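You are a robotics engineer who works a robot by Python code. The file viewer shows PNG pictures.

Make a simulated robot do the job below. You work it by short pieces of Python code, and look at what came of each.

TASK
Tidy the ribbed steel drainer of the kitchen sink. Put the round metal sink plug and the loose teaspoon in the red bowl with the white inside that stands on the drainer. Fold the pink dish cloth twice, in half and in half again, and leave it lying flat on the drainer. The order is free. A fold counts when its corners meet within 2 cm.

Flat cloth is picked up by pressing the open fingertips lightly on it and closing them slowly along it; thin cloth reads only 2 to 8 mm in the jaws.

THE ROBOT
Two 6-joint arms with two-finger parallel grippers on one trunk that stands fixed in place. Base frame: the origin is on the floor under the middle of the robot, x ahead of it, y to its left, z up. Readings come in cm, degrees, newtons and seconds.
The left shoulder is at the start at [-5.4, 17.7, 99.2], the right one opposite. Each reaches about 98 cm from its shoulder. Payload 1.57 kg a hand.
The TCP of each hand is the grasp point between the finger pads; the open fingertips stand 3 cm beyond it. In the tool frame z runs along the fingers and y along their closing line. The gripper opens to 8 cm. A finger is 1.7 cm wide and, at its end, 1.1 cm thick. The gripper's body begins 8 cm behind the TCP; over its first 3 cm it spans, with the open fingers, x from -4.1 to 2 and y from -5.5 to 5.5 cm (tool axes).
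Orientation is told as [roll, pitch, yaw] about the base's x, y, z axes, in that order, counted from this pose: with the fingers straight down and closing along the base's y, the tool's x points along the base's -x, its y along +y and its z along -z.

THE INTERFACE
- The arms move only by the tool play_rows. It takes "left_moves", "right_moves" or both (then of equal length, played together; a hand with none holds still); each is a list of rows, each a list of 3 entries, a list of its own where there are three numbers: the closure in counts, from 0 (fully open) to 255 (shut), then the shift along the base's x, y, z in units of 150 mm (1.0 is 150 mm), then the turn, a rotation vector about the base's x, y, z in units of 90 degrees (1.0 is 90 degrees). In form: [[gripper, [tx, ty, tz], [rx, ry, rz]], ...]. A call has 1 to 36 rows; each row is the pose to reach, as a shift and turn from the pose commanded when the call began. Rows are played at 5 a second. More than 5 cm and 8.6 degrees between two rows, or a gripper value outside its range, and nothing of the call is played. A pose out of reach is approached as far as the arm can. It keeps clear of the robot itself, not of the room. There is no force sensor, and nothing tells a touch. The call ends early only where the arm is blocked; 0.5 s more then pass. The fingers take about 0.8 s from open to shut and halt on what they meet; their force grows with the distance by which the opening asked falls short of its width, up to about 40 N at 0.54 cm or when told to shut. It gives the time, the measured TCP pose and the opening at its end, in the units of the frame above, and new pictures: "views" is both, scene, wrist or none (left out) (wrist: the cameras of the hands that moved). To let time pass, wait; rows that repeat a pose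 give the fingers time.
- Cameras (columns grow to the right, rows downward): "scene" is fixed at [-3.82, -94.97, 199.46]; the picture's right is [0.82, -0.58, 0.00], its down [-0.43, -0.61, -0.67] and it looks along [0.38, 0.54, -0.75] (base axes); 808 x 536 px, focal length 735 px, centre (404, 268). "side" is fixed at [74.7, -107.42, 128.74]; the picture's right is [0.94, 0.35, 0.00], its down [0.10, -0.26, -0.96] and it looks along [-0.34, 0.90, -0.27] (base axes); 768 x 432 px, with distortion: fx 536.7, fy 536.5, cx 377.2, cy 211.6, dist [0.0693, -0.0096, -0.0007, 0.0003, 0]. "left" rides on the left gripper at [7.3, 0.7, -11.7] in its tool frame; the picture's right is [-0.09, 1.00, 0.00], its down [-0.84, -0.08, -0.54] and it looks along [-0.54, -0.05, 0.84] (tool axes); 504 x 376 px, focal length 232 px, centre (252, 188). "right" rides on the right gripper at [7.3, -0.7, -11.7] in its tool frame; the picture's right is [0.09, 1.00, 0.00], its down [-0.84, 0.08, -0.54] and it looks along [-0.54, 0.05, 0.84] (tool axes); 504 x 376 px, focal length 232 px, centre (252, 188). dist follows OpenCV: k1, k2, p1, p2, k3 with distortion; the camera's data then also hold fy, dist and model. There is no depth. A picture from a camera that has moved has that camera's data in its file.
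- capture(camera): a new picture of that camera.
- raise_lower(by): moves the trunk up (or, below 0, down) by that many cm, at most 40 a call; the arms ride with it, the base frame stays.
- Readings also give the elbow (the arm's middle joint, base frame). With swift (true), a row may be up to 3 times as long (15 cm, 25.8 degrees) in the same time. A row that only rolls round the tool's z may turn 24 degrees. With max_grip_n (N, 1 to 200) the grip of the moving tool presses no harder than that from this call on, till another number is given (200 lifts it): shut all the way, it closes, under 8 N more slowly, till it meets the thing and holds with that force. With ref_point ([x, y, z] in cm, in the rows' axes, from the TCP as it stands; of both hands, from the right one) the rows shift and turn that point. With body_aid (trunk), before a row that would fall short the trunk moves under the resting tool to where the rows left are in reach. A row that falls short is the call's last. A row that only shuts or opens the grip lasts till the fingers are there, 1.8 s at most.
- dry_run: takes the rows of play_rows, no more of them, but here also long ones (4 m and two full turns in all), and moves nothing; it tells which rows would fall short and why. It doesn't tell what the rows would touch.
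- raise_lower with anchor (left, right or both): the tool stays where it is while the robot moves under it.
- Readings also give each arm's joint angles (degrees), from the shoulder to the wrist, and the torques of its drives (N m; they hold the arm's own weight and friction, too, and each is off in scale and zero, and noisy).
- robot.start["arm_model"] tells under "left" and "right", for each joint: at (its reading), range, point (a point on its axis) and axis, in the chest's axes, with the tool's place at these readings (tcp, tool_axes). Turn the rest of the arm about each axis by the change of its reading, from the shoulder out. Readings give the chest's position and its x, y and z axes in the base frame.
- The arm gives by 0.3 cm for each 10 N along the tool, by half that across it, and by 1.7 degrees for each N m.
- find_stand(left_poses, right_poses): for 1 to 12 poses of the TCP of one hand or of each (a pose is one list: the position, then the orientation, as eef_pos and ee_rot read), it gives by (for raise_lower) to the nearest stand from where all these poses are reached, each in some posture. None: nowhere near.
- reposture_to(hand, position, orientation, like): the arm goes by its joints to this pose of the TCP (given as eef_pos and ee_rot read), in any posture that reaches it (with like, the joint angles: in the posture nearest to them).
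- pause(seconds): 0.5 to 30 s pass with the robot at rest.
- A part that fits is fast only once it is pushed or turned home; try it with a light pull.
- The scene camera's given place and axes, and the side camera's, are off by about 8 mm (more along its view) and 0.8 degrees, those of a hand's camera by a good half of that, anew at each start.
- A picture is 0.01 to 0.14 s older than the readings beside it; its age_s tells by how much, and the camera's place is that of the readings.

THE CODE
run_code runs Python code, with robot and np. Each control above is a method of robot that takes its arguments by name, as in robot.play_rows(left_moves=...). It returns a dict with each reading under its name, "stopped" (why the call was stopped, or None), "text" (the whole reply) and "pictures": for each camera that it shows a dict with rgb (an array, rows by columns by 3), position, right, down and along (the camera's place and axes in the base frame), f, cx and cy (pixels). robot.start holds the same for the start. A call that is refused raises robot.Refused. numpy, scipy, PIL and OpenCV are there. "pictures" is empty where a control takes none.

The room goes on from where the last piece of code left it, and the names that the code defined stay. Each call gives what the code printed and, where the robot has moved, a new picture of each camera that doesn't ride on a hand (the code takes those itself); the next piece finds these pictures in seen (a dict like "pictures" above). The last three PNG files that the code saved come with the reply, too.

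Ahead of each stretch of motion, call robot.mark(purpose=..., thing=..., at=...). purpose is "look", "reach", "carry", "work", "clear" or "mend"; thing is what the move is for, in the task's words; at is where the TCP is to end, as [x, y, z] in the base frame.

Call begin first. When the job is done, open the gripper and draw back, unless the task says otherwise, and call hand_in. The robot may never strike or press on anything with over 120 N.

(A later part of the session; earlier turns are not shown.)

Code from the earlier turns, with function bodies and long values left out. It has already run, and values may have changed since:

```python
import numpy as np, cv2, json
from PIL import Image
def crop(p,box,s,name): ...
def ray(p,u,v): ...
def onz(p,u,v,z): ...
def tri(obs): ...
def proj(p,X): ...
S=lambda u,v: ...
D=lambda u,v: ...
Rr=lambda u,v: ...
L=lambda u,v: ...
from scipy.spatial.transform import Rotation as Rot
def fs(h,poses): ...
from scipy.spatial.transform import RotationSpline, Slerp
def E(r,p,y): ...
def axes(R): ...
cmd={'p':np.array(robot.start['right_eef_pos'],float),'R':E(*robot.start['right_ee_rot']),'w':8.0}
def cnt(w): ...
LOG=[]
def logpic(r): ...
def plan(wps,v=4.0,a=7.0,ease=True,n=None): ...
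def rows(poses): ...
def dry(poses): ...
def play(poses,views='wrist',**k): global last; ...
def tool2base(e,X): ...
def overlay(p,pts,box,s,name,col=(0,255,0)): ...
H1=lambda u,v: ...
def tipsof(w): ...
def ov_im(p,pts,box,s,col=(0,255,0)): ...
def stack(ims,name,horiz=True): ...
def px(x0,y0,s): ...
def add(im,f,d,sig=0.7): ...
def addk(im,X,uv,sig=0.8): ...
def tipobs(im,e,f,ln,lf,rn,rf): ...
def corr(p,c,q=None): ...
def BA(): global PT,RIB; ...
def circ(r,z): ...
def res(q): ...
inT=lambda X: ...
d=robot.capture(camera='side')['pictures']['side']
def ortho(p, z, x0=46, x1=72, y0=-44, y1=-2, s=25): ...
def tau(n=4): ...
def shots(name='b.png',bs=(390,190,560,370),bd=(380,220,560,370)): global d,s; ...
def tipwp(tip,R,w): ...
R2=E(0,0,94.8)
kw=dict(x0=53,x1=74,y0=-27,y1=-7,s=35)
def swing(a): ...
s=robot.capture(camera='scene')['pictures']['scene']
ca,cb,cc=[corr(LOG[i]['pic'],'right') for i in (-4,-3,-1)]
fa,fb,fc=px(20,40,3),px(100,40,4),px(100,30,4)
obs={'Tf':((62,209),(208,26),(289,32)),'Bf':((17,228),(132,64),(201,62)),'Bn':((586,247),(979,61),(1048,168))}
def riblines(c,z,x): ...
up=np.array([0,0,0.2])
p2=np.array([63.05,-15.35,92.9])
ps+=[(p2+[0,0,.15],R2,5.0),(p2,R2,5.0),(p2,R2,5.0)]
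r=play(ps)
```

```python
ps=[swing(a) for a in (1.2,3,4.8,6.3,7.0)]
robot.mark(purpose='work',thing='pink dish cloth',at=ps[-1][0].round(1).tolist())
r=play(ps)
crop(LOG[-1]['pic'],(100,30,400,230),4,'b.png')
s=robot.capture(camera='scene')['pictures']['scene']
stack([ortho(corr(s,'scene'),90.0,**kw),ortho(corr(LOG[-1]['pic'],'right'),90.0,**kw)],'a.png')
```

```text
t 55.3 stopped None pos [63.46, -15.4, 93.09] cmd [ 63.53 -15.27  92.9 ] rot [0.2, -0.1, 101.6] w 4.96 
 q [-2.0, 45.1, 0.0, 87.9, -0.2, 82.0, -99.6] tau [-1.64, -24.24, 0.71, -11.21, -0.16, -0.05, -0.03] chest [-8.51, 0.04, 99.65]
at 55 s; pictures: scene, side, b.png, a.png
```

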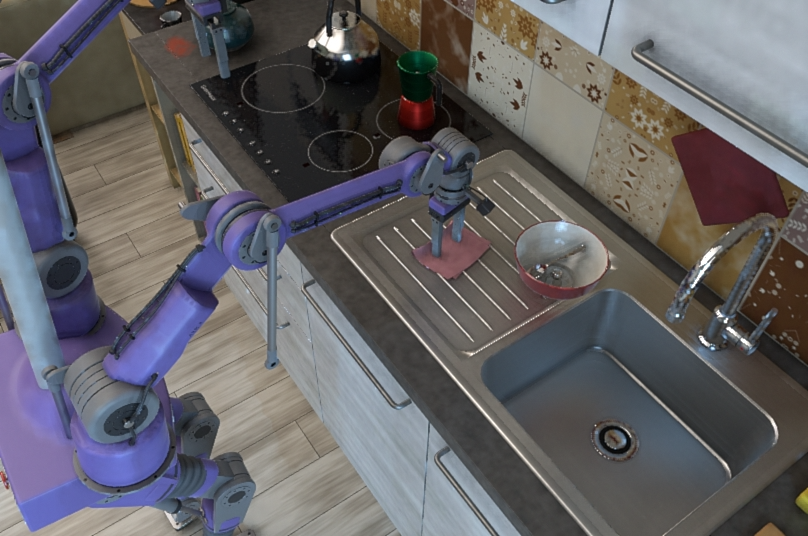

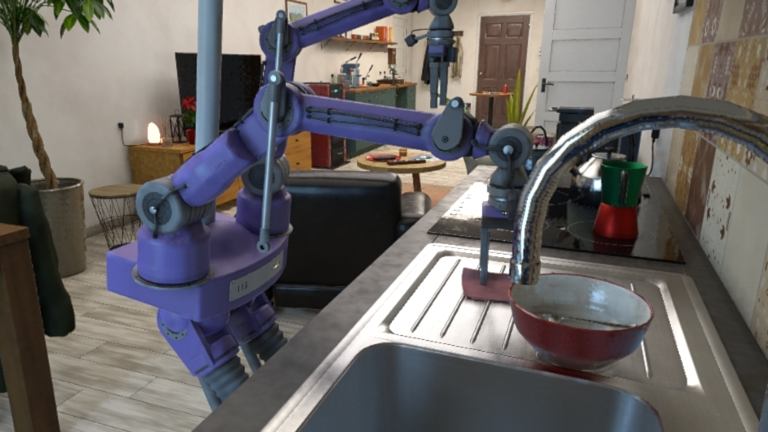

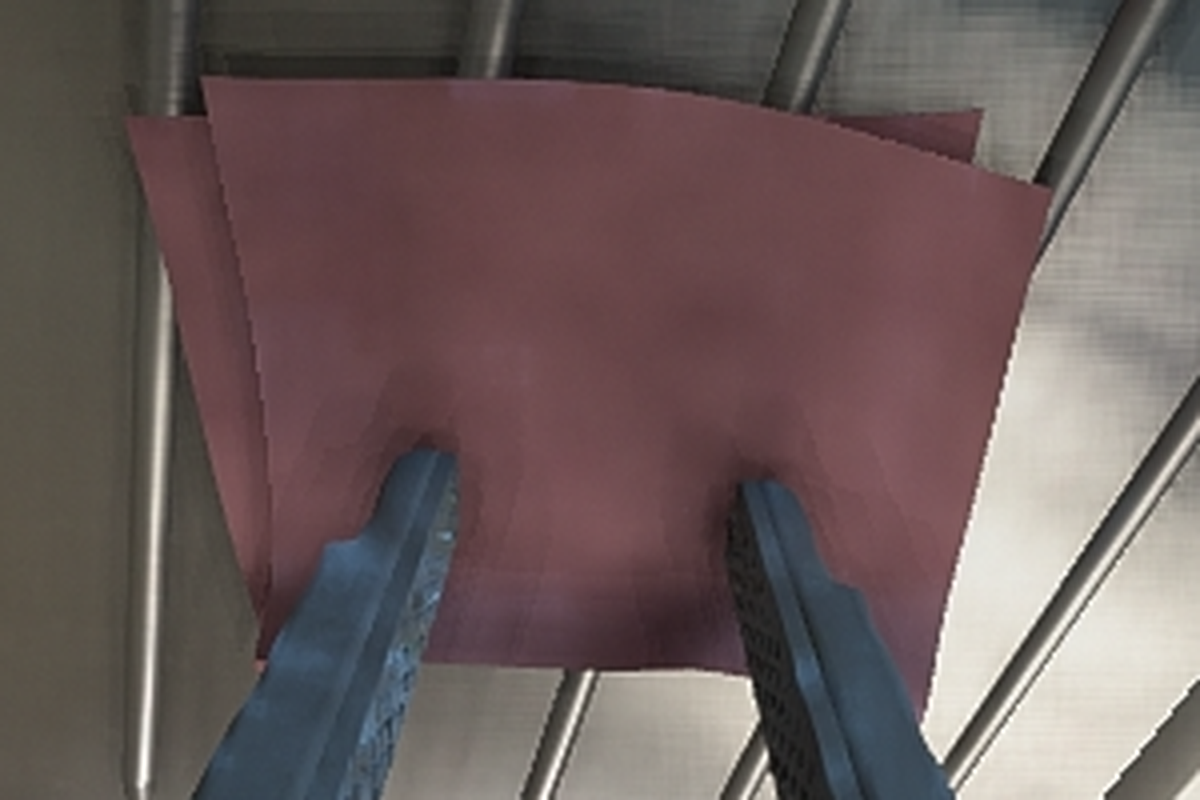

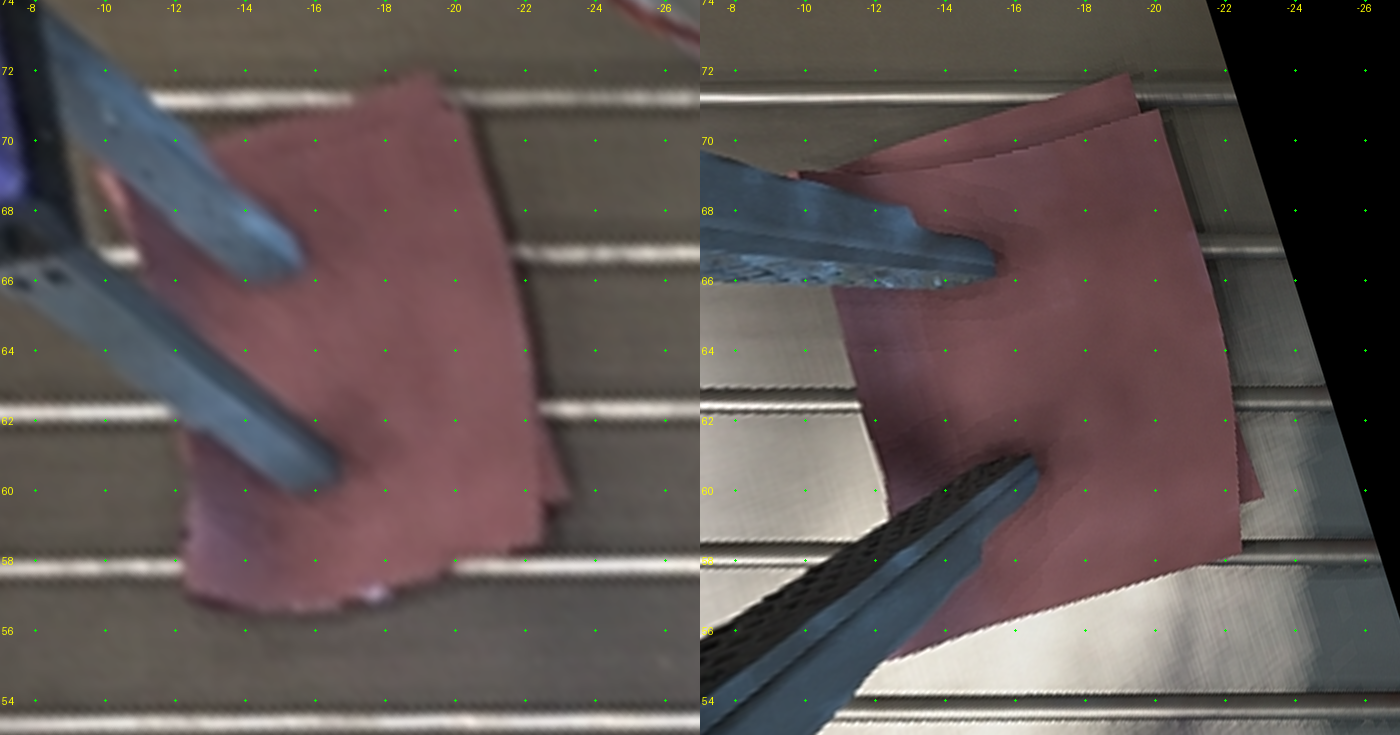

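```python
k2=dict(x0=48,x1=68,y0=-42,y1=-16,s=28)
stack([ortho(corr(LOG[11]['pic'],'right'),89.85,**k2),ortho(corr(LOG[12]['pic'],'right'),89.85,**k2)],'a.png')
c=corr(LOG[-1]['pic'],'right'); f=px(100,30,4)
C={'Tf':onz(c,*f(202,75),90.0),'Bf':onz(c,*f(127,116),89.85),'Bn':onz(c,*f(984,108),89.85),'Tn':onz(c,*f(1052,189),90.0)}
print({k:v.round(2).tolist() for k,v in C.items()})
import itertools
print({a+b:round(float(np.linalg.norm(C[a]-C[b])),2) for a,b in itertools.combinations(C,2)})
shots('b.png',bs=(390,200,510,300),bd=(440,240,540,320))
im=Image.open('b.png'); im.resize((im.width*3//2,im.height*3//2),Image.LANCZOS).save('b.png')
```

```text
{'Tf': [70.87, -20.12, 90.0], 'Bf': [71.96, -19.22, 89.85], 'Bn': [59.74, -23.15, 89.85], 'Tn': [58.23, -22.49, 90.0]}
{'TfBf': 1.42, 'TfBn': 11.54, 'TfTn': 12.86, 'BfBn': 12.84, 'BfTn': 14.11, 'BnTn': 1.66}
at 55 s; pictures: a.png, b.png
```

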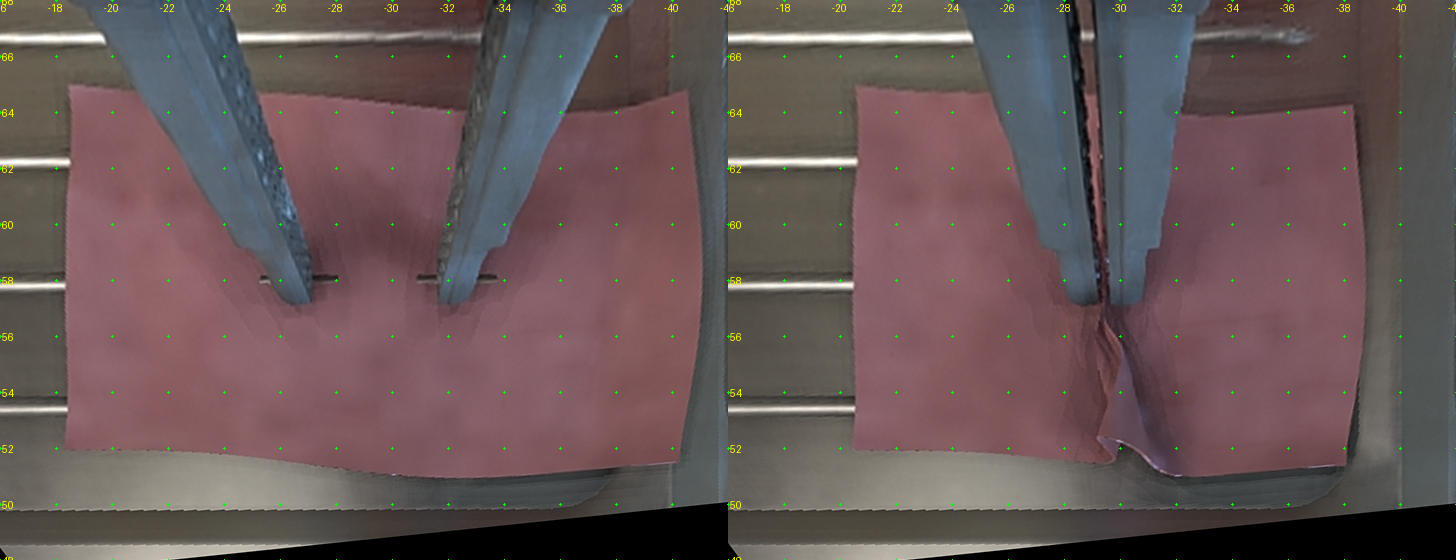

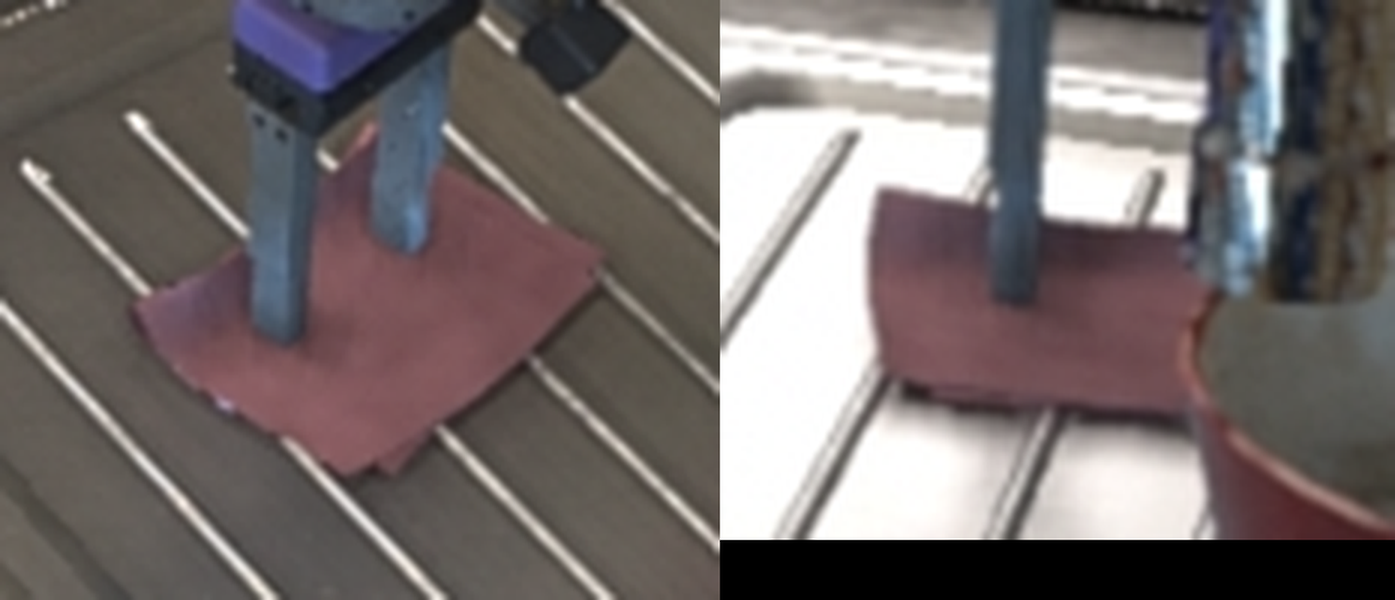

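```python
M=np.mean(list(C.values()),0); ang=14.2; U=np.array([np.cos(np.radians(ang)),np.sin(np.radians(ang)),0]); V=np.array([-U[1],U[0],0])
R3=E(0,0,90+ang); p3=M+5.3*V+0.06*U; p3[2]=92.75; print(p3)
robot.mark(purpose='reach',thing='pink dish cloth',at=p3.round(1).tolist())
c0=cmd['p'].copy(); Rm=Slerp([0,1],Rot.concatenate([cmd['R'],R3]))(0.5)
ps=[(c0+[0,0,.7],cmd['R'],5.0),((c0+p3)/2+[0,0,1.1],Rm,5.0),(p3+[0,0,1.0],R3,5.0),(p3+[0,0,.5],R3,5.0),(p3+[0,0,.15],R3,5.0),(p3,R3,5.0)]
r=play(ps)
def corners(c,f,d):
    o={k:onz(c,*f(*uv),90.0 if k[0]=='T' else 89.85) for k,uv in d.items()}; return o
crop(LOG[-1]['pic'],(100,40,400,240),4,'b.png')
s=robot.capture(camera='scene')['pictures']['scene']
stack([ortho(corr(s,'scene'),90.0,**kw),ortho(corr(LOG[-1]['pic'],'right'),90.0,**kw)],'a.png')
```

```text
[ 63.95815605 -16.09207689  92.75      ]
t 56.7 stopped None pos [63.89, -16.05, 92.94] cmd [ 63.96 -16.09  92.75] rot [0.1, -0.1, 104.1] w 4.96 
 q [-1.3, 46.2, 0.0, 87.0, -0.1, 81.9, -102.7] tau [-0.85, -23.73, 0.5, -9.34, -0.2, 0.08, -0.13] chest [-8.52, 0.05, 99.66]
at 57 s; pictures: scene, side, b.png, a.png
```

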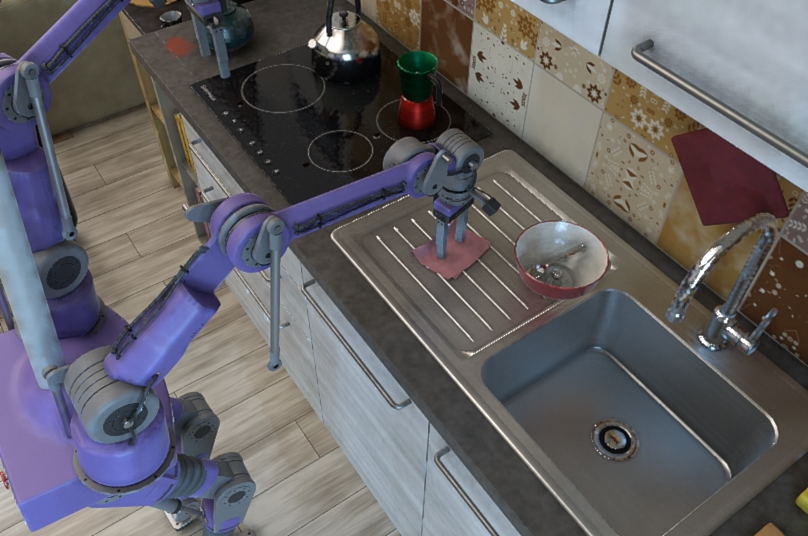

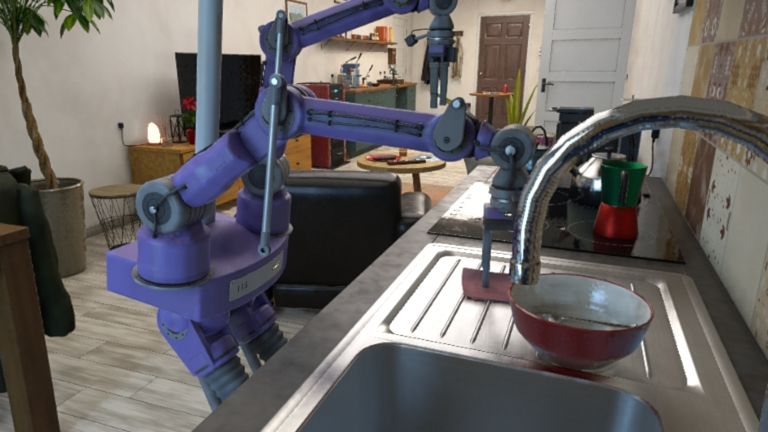

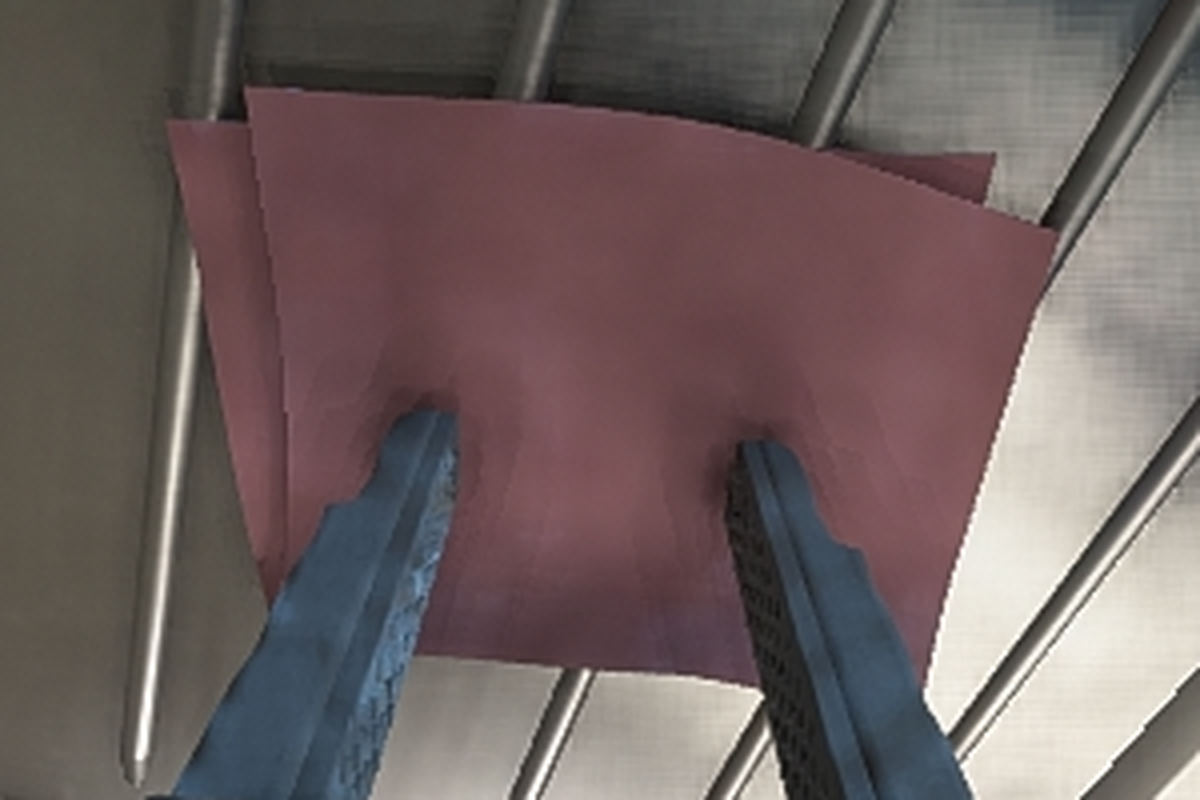

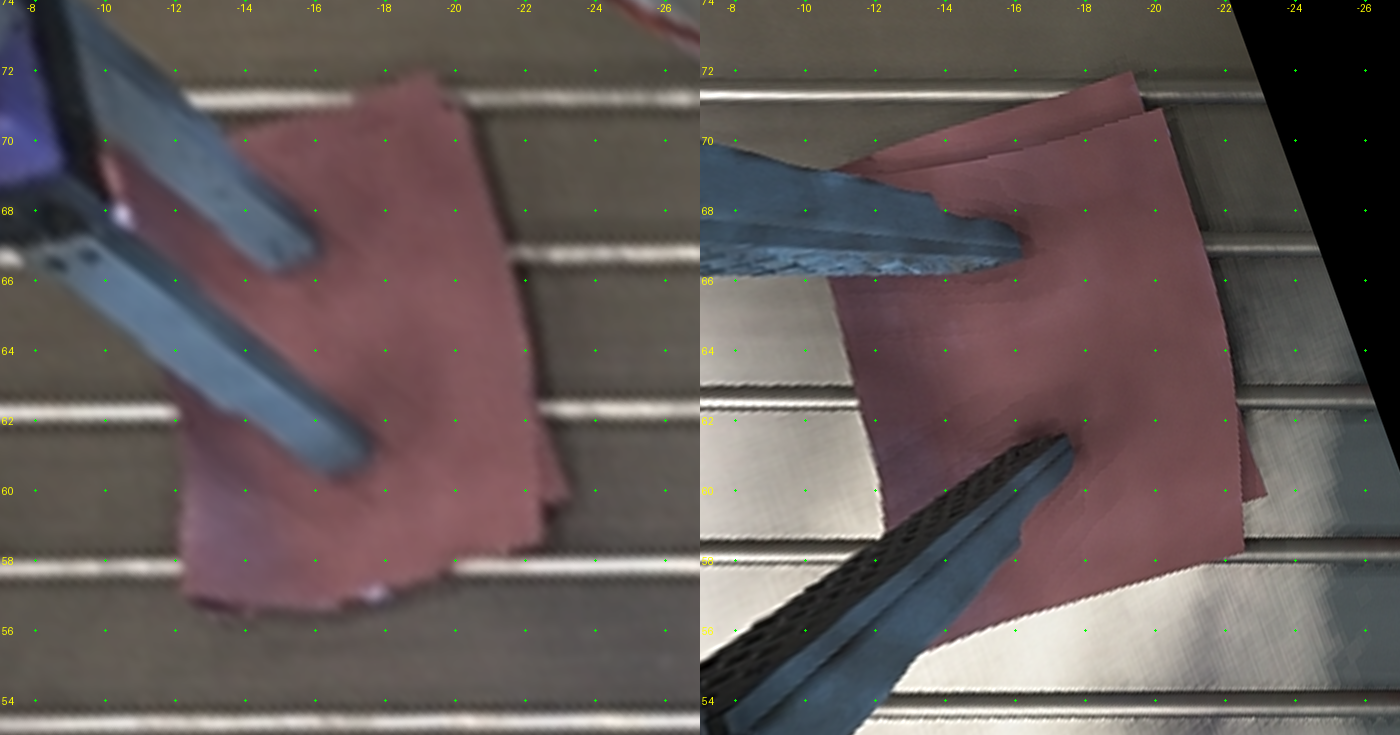

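```python
def inTool(Cs,e):
    A=axes(e['R']); return {k:((v-e['p'])@A)[[1,0]].round(2).tolist() for k,v in Cs.items()}
c=corr(LOG[-1]['pic'],'right')
C0=corners(c,px(100,40,4),dict(Tf=(244,85),Bf=(166,120),Bn=(997,153),Tn=(1058,233))); print(inTool(C0,LOG[-1]))
robot.mark(purpose='work',thing='pink dish cloth',at=p3.round(1).tolist())
r=play([(p3,R3,w) for w in (4.55,4.1,3.6,3.1,2.6,2.1,1.6,1.1,0.6,0.0)],max_grip_n=20)
crop(LOG[-1]['pic'],(100,40,400,240),4,'a.png')
def shots2(name='b.png',bs=(385,190,515,310),bd=(420,220,540,330)):
    global s,d
    s=robot.capture(camera='scene')['pictures']['scene'];d=robot.capture(camera='side')['pictures']['side']
    def cr(p,b,k):
        im=Image.fromarray(p['rgb']).crop(b); return im.resize((int(im.width*k),int(im.height*k)),Image.LANCZOS)
    stack([cr(s,bs,6),cr(d,bd,6)],name)
shots2()
```

```text
{'Tf': [-5.81, 5.75], 'Bf': [-7.11, 5.13], 'Bn': [5.72, 5.97], 'Tn': [7.03, 4.94]}
t 61.6 stopped None pos [63.68, -16.03, 93.06] cmd [ 63.96 -16.09  92.75] rot [-0.1, 0.1, 104.2] w 0.36 
 q [-1.3, 45.7, 0.0, 87.4, -0.2, 81.7, -102.8] tau [-1.14, -22.94, 0.71, -9.4, -0.22, 0.26, -0.09] chest [-8.52, 0.05, 99.65]
at 62 s; pictures: scene, side, a.png, b.png
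```

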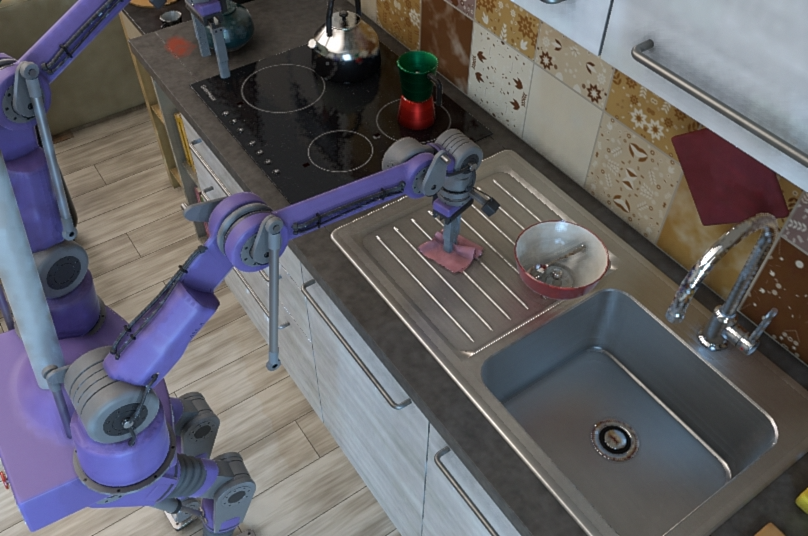

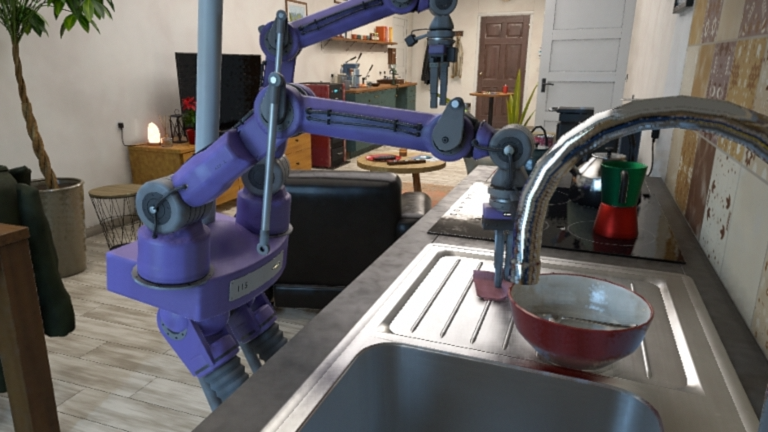

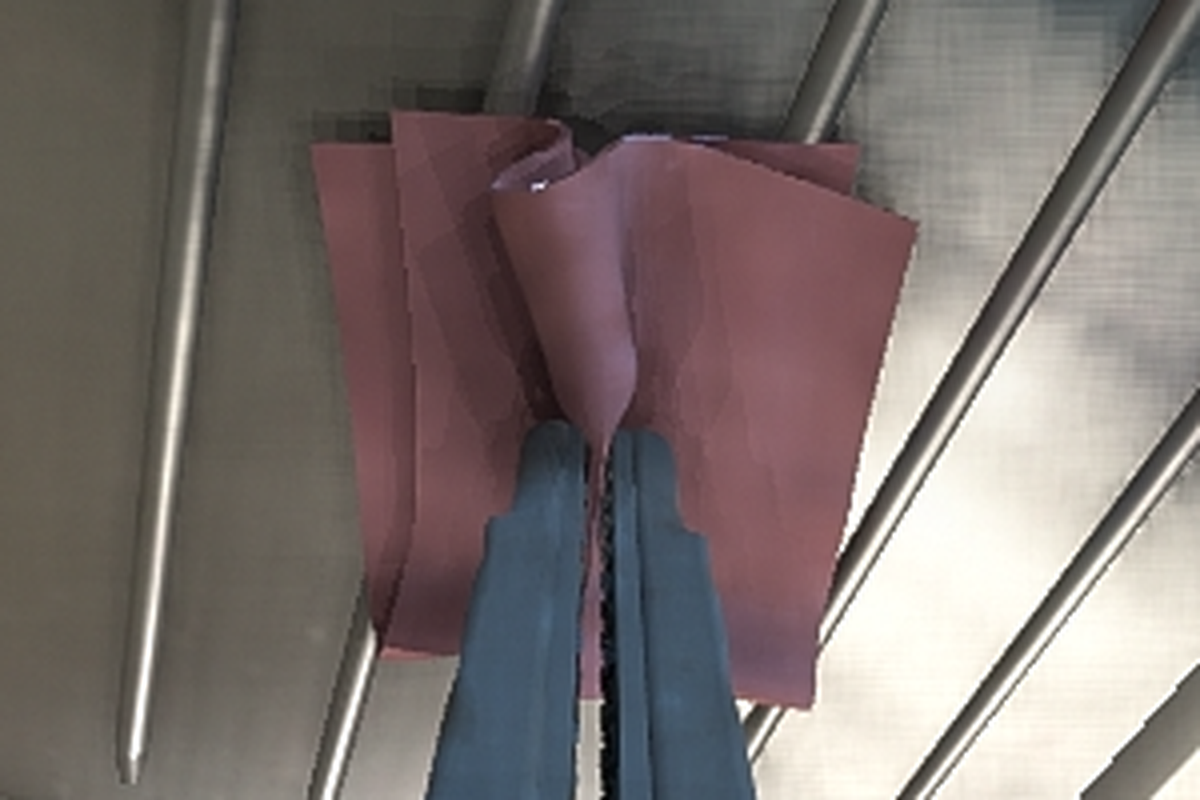

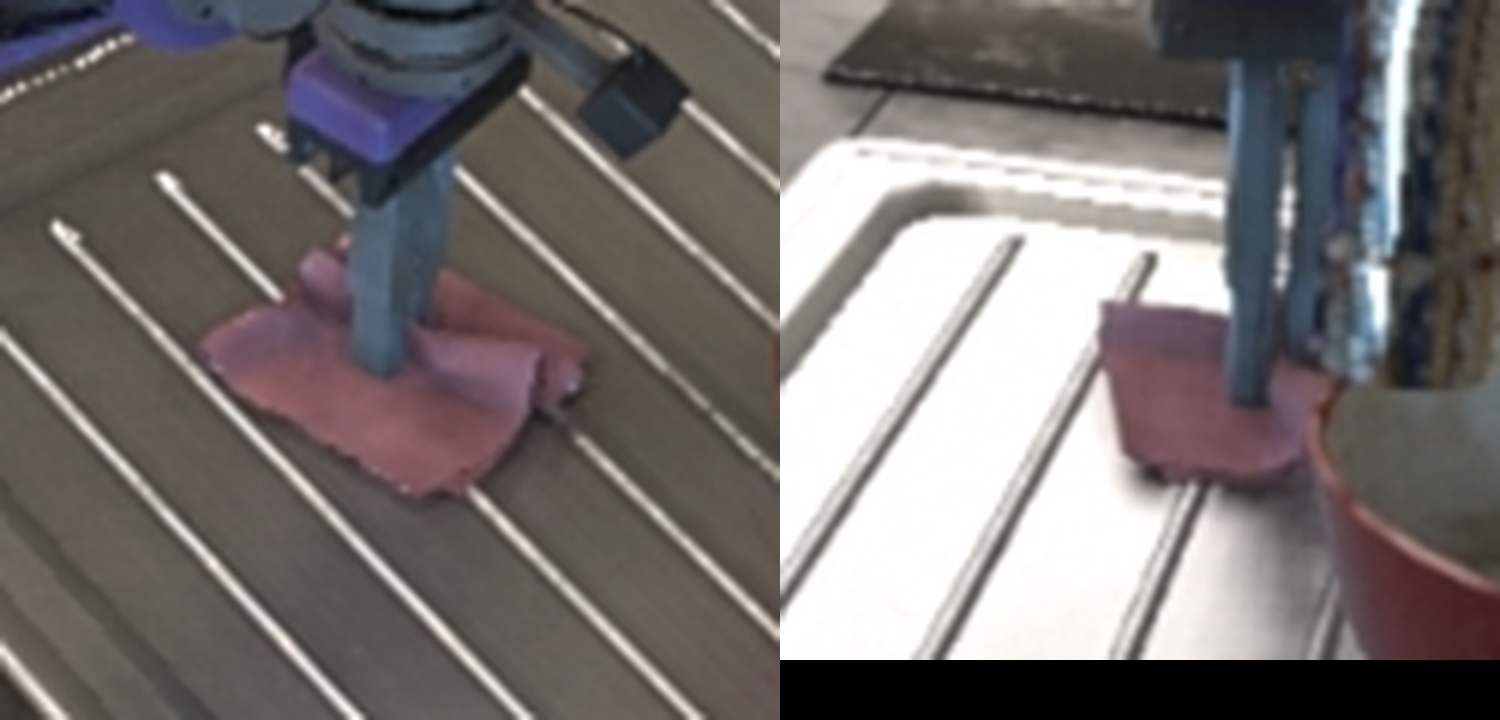

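```python
c=corr(LOG[-1]['pic'],'right')
C1=corners(c,px(100,40,4),dict(Tf=(391,110),Bf=(310,143),Bn=(860,144),Tn=(920,222))); print(inTool(C1,LOG[-1]))
top2=p3+[0,0,6.6]-0.3*U
robot.mark(purpose='work',thing='pink dish cloth',at=top2.round(1).tolist())
ps=plan([(top2,R3,0)],v=1.2); dry(ps); r=play(ps)
crop(LOG[-1]['pic'],(150,40,350,220),5,'a.png')
shots2(bs=(390,180,520,300),bd=(430,210,550,320))
```

```text
{'Tf': [-3.75, 5.67], 'Bf': [-5.04, 5.06], 'Bn': [3.46, 5.9], 'Tn': [4.66, 4.89]}
8 rows; dry: every row is in reach
t 63.6 stopped None pos [63.61, -16.1, 99.31] cmd [ 63.67 -16.17  99.35] rot [0.0, 0.1, 104.2] w 0.36 
 q [-1.3, 44.9, 0.0, 76.6, -0.2, 81.8, -102.8] tau [-0.5, -23.71, 0.51, -11.6, -0.19, 0.01, -0.15] chest [-8.49, 0.04, 99.66]
at 64 s; pictures: scene, side, a.png, b.png
```

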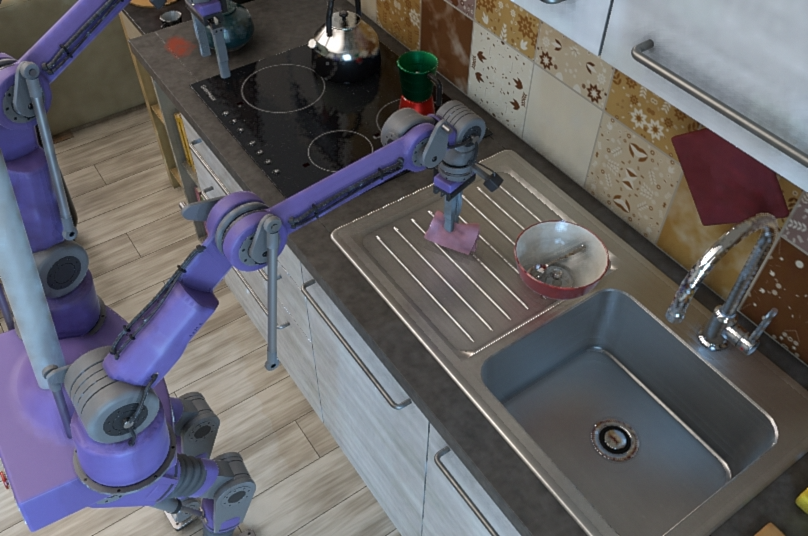

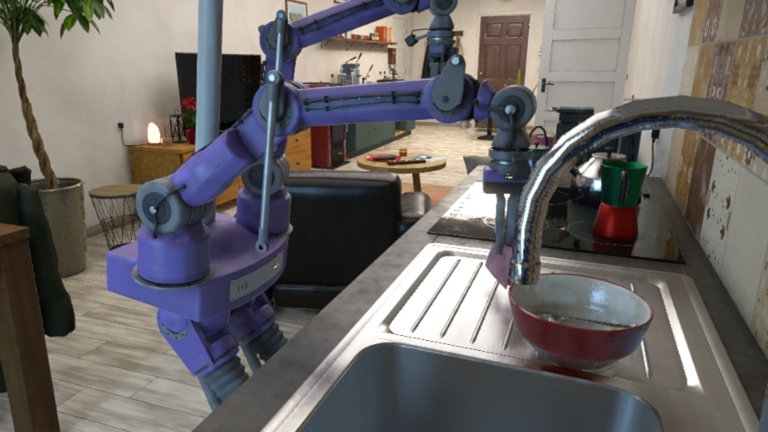

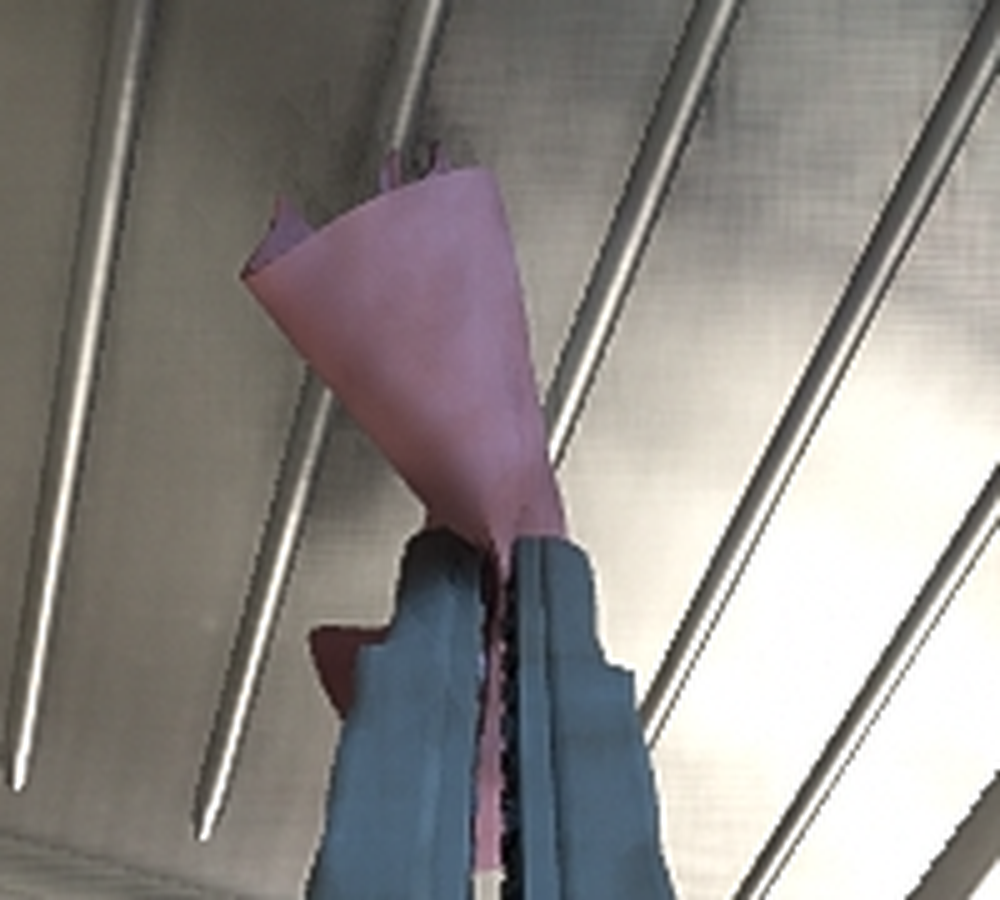

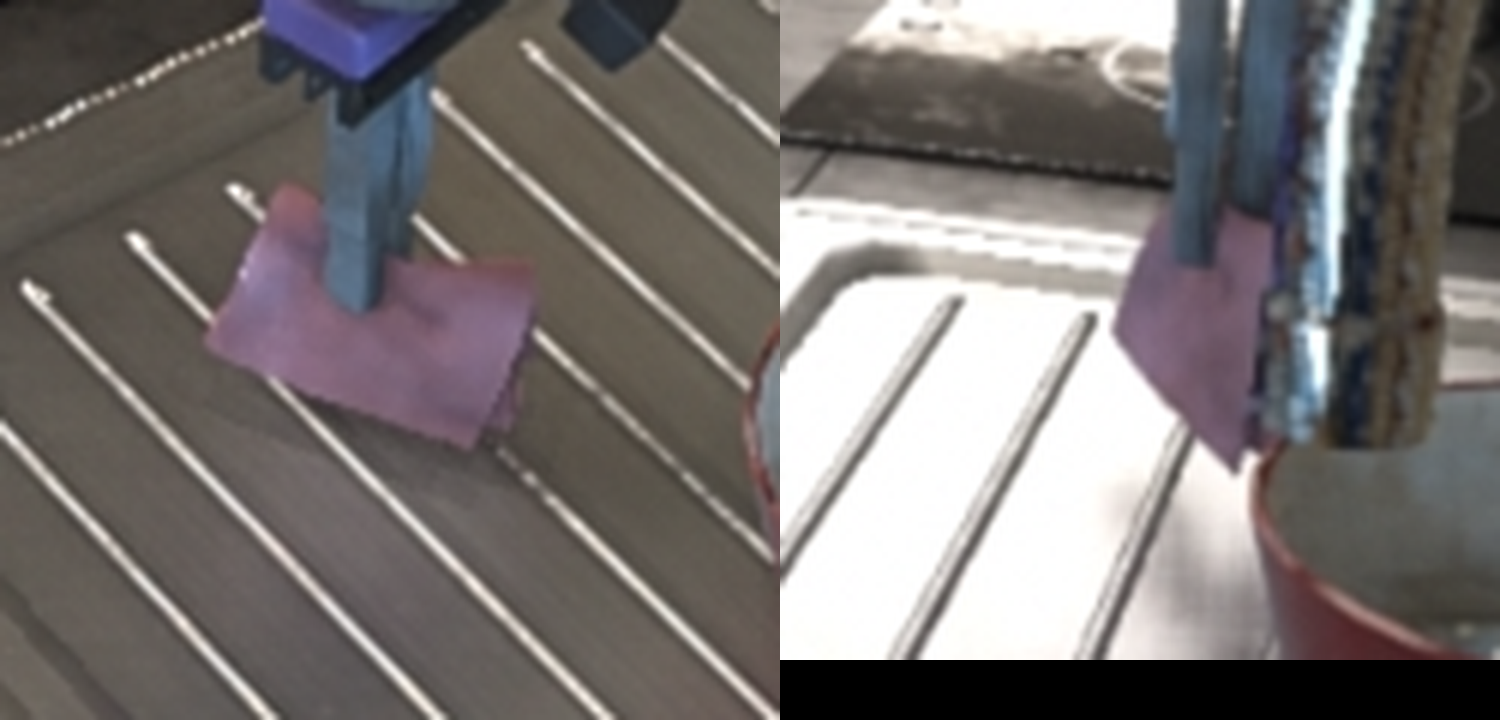

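```python
cs,cd,ch=corr(s,'scene'),corr(d,'side'),corr(LOG[-1]['pic'],'right')
fS,fD,fH=px(390,180,6),px(430,210,6),px(150,40,5)
e=LOG[-1]; A=axes(e['R'])
def show(n,t): print(n,t,'tool(y=near+,x=free+)',((t[0]-e['p'])@A).round(2)[[1,0]])
show('near tube',tri([(cs,*fS(207,347)),(cd,*fD(333,332))]))
show('Tn',tri([(cs,*fS(470,450)),(cd,*fD(457,474))]))
show('apex free',tri([(cs,*fS(537,263)),(ch,*fH(242,274))]))
for z in (91.5,92,92.5,93,93.5): print(z,[((onz(ch,*fH(*uv),z)-e['p'])@A).round(2)[[1,0]].tolist() for uv in ((310,632),(280,198),(397,152),(438,143))])
crop(LOG[-1]['pic'],(190,55,270,125),12,'a.png'); crop(s,(415,200,495,265),14,'b.png')
```

```text
near tube (array([ 60.04, -12.41,  92.2 ]), [0.03, 0.03]) tool(y=near+,x=free+) [ 2.56 -4.47]
Tn (array([ 64.87, -20.7 ,  91.73]), [0.08, 0.08]) tool(y=near+,x=free+) [-0.09  4.76]
apex free (array([ 67.75, -19.65,  97.91]), [0.01, 0.01]) tool(y=near+,x=free+) [-3.14  4.45]
91.5 [[-3.24, -3.62], [-3.77, 4.23], [-1.93, 5.09], [-1.29, 5.28]]
92 [[-3.17, -3.34], [-3.69, 4.32], [-1.89, 5.15], [-1.27, 5.34]]
92.5 [[-3.1, -3.07], [-3.6, 4.4], [-1.85, 5.21], [-1.25, 5.39]]
93 [[-3.03, -2.8], [-3.52, 4.48], [-1.81, 5.27], [-1.23, 5.45]]
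93.5 [[-2.96, -2.52], [-3.44, 4.56], [-1.78, 5.33], [-1.2, 5.51]]
at 64 s; pictures: a.png, b.png
```

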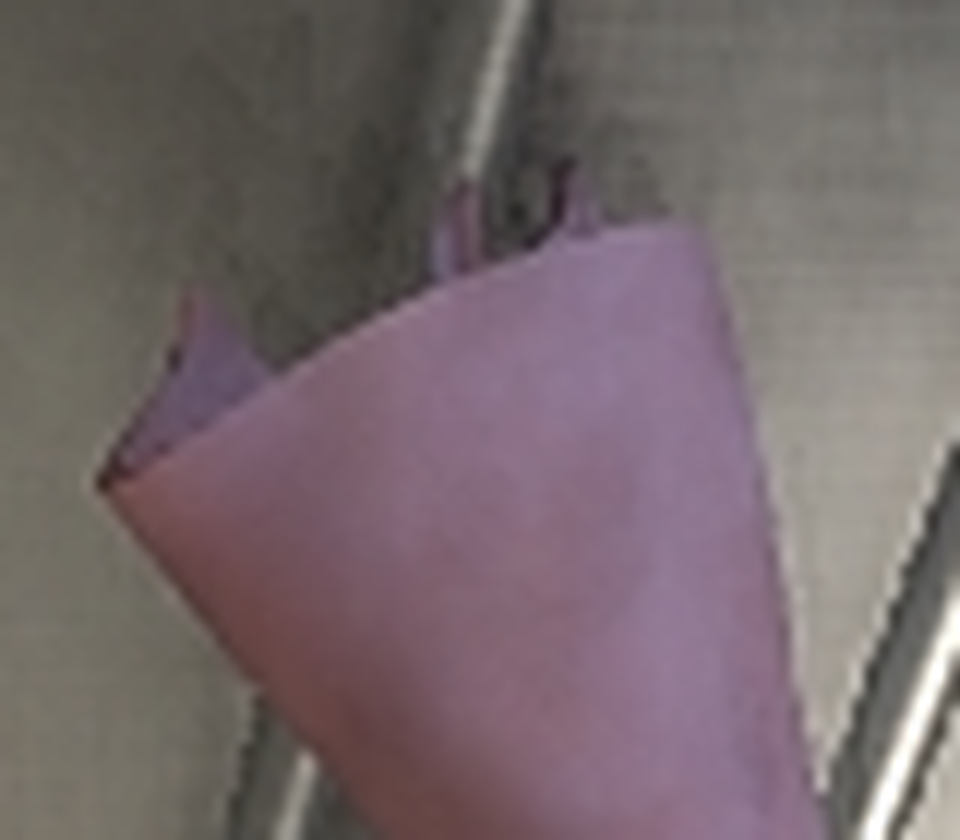

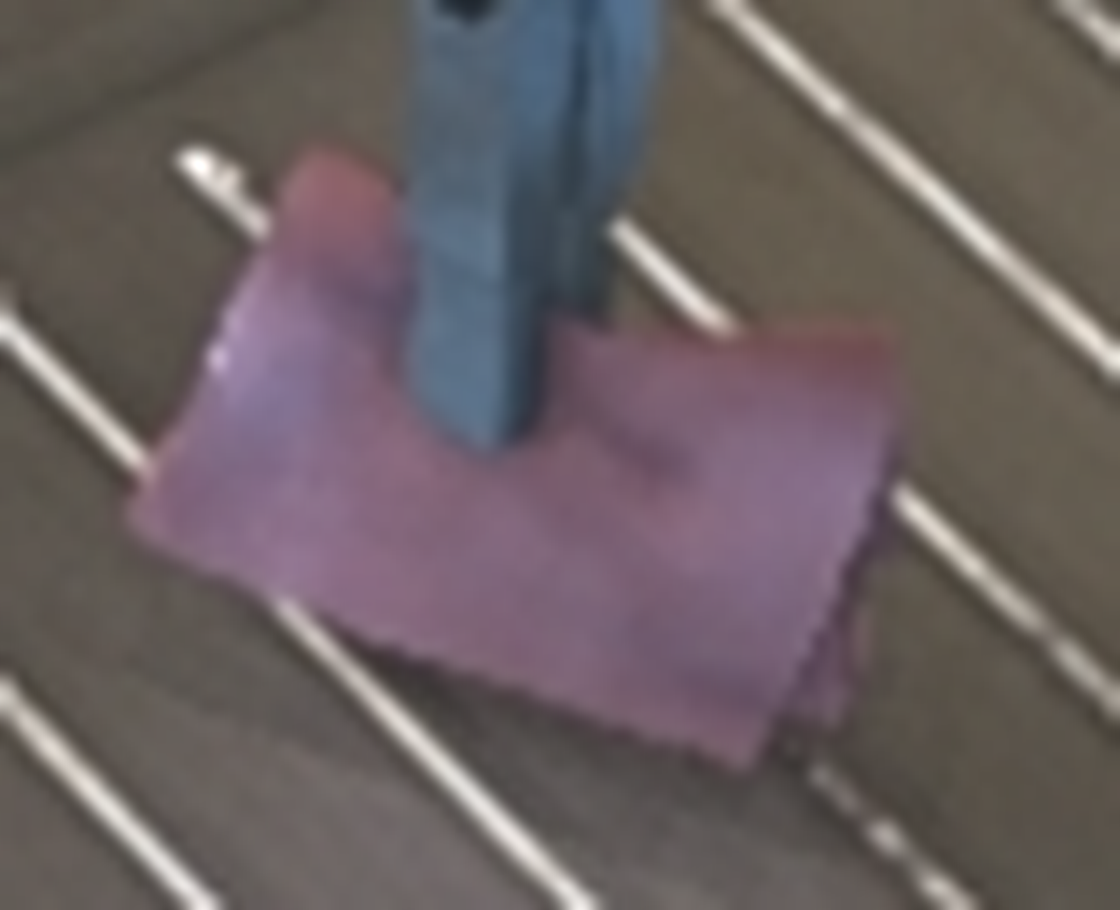

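```python
t0=cmd['p']+3*axes(R3)[:,2]
def Rt(th): return Rot.from_rotvec(-np.radians(th)*V)*R3
def tp(u,h,th,w=0): 
    X=t0+u*U; X[2]=h; return tipwp(X,Rt(th),w)
wp=[tp(-0.6,96.0,32),tp(-2.8,94.4,46),tp(-5.4,92.7,51),tp(-7.5,91.6,52)]
ps=plan(wp,v=1.4,a=5.5); dry(ps)
robot.mark(purpose='work',thing='pink dish cloth',at=wp[-1][0].round(1).tolist())
r=play(ps)
crop(LOG[-1]['pic'],(130,30,350,230),5,'a.png')
shots2(bs=(375,210,505,320),bd=(410,230,530,340))
```

```text
15 rows; dry: every row is in reach
t 67.4 stopped None pos [53.88, -18.45, 93.49] cmd [ 54.1  -18.59  93.45] rot [-51.8, 0.0, 104.5] w 0.36 
 q [7.2, 11.2, 0.0, 128.8, 30.7, 35.9, -128.6] tau [-1.06, -13.46, 0.68, -8.86, 0.03, -0.65, -0.07] chest [-8.5, 0.04, 99.65]
at 67 s; pictures: scene, side, a.png, b.png
```

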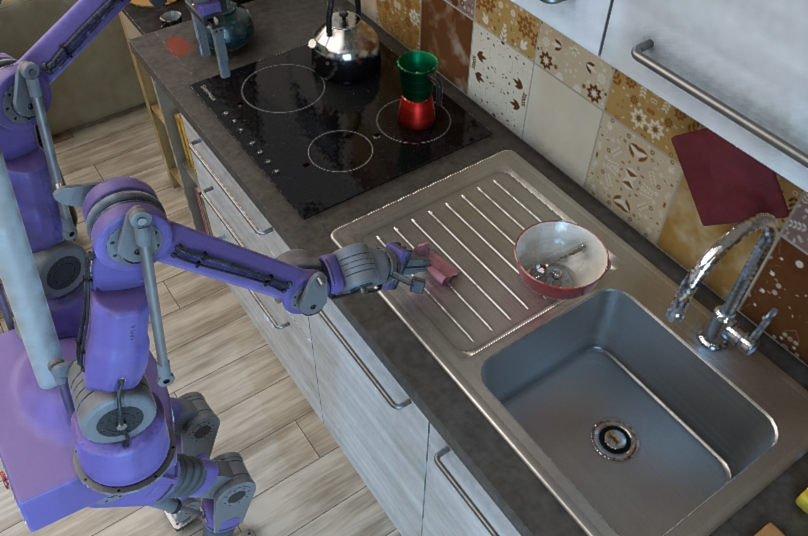

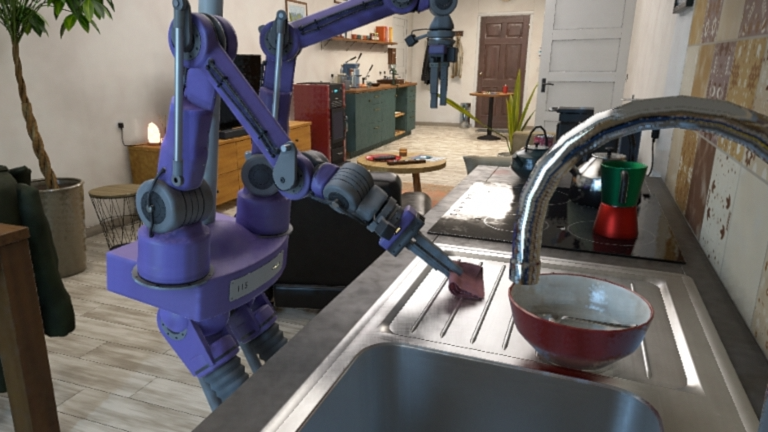

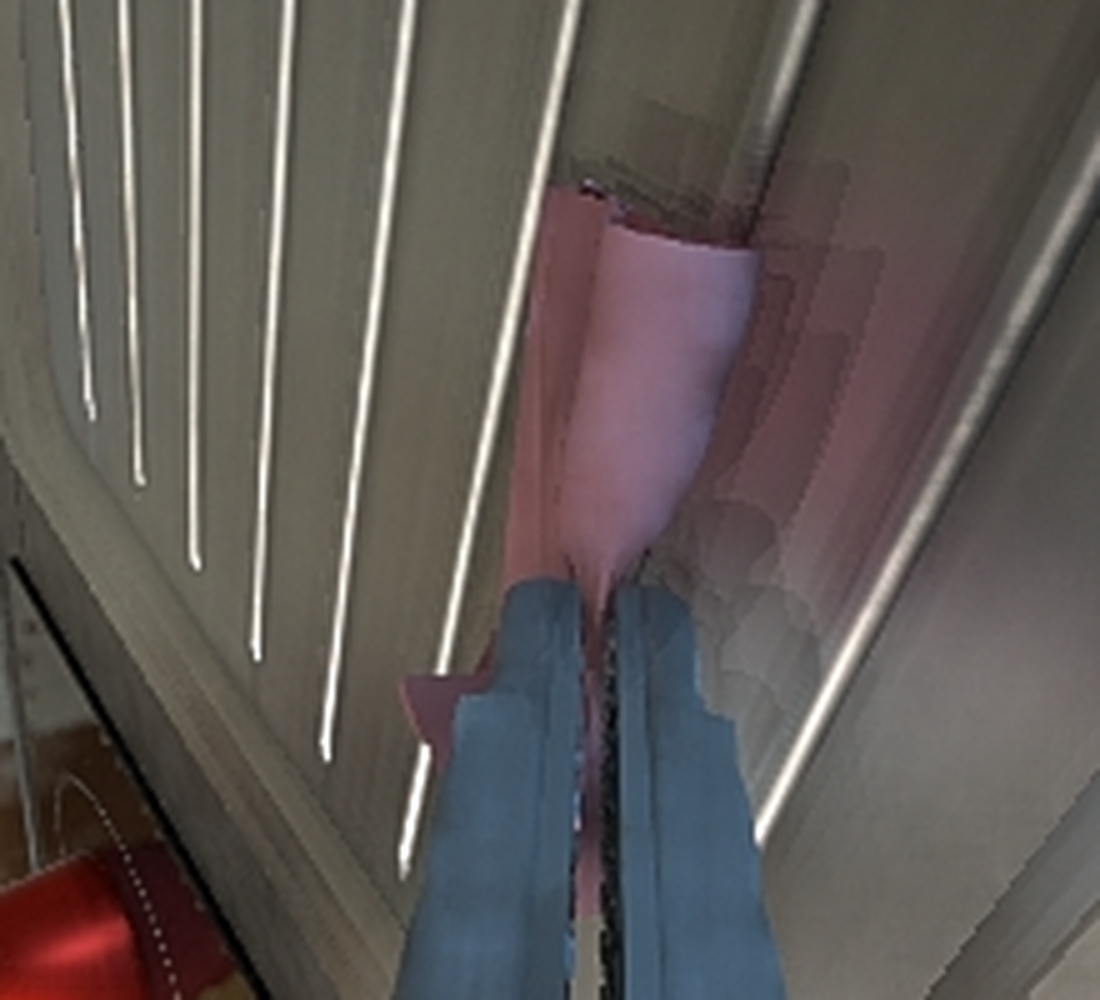

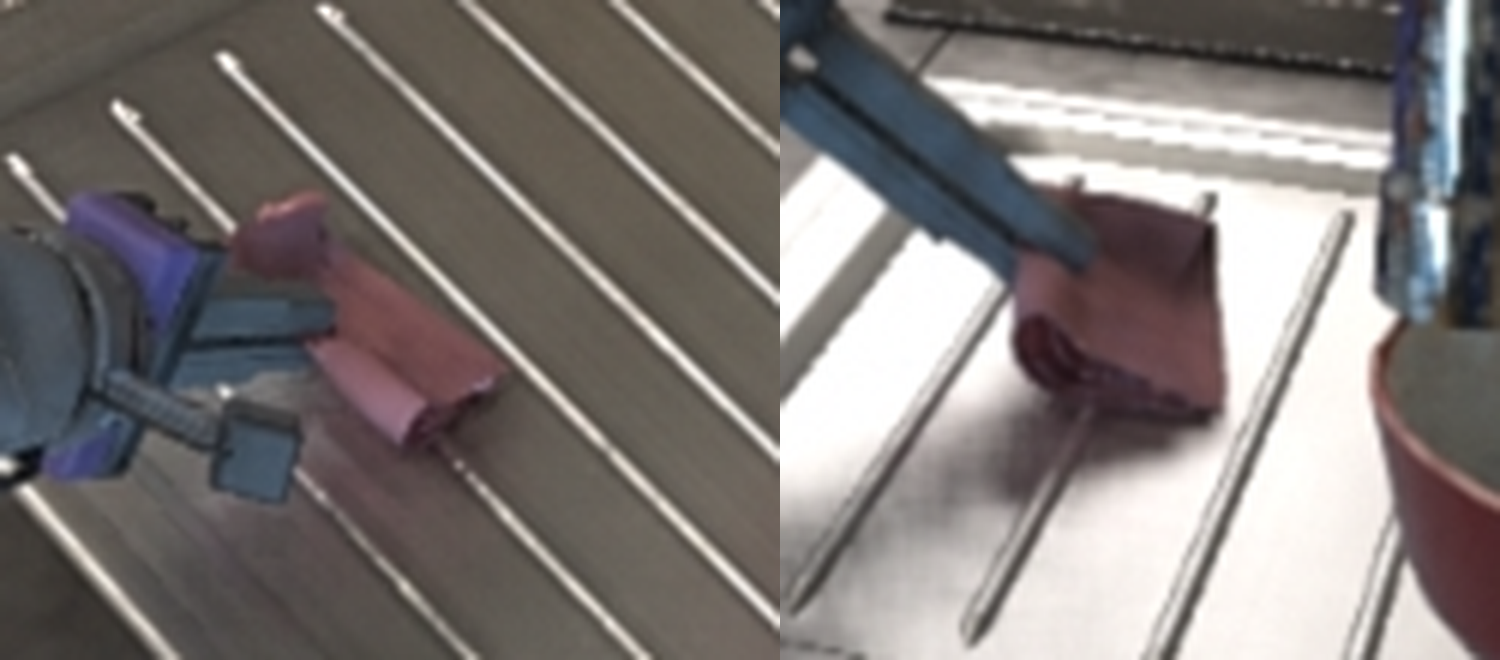

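```python
cs,cd,ch=corr(s,'scene'),corr(d,'side'),corr(LOG[-1]['pic'],'right')
print('raised corner',tri([(cs,*px(375,210,6)(318,195)),(cd,*px(410,230,6)(430,222)),(ch,*px(130,30,5)(400,680))]))
p0=cmd['p'].copy(); Rr_=cmd['R']; zt=axes(Rr_)[:,2]
robot.mark(purpose='clear',thing='pink dish cloth',at=(p0-4.5*zt).round(1).tolist())
r=play([(p0,Rr_,0.9),(p0,Rr_,1.5),(p0-0.5*zt,Rr_,1.5),(p0-1.3*zt,Rr_,1.5),(p0-2.4*zt,Rr_,1.5),(p0-3.5*zt,Rr_,1.5),(p0-4.5*zt,Rr_,1.5)])
crop(LOG[-1]['pic'],(130,30,350,230),5,'a.png')
shots2(bs=(375,210,505,320),bd=(410,230,530,340))
```

```text
raised corner (array([ 59.68, -14.29,  92.63]), [0.14, 0.08, 0.14])
t 69.9 stopped None pos [50.59, -19.42, 96.27] cmd [ 50.67 -19.46  96.22] rot [-51.8, 0.0, 104.5] w 1.55 
 q [9.3, 3.2, 0.0, 125.1, 33.2, 37.0, -131.7] tau [-0.25, -11.45, 0.52, -9.41, 0.24, -0.55, -0.13] chest [-8.5, 0.04, 99.65]
at 70 s; pictures: scene, side, a.png, b.png
```

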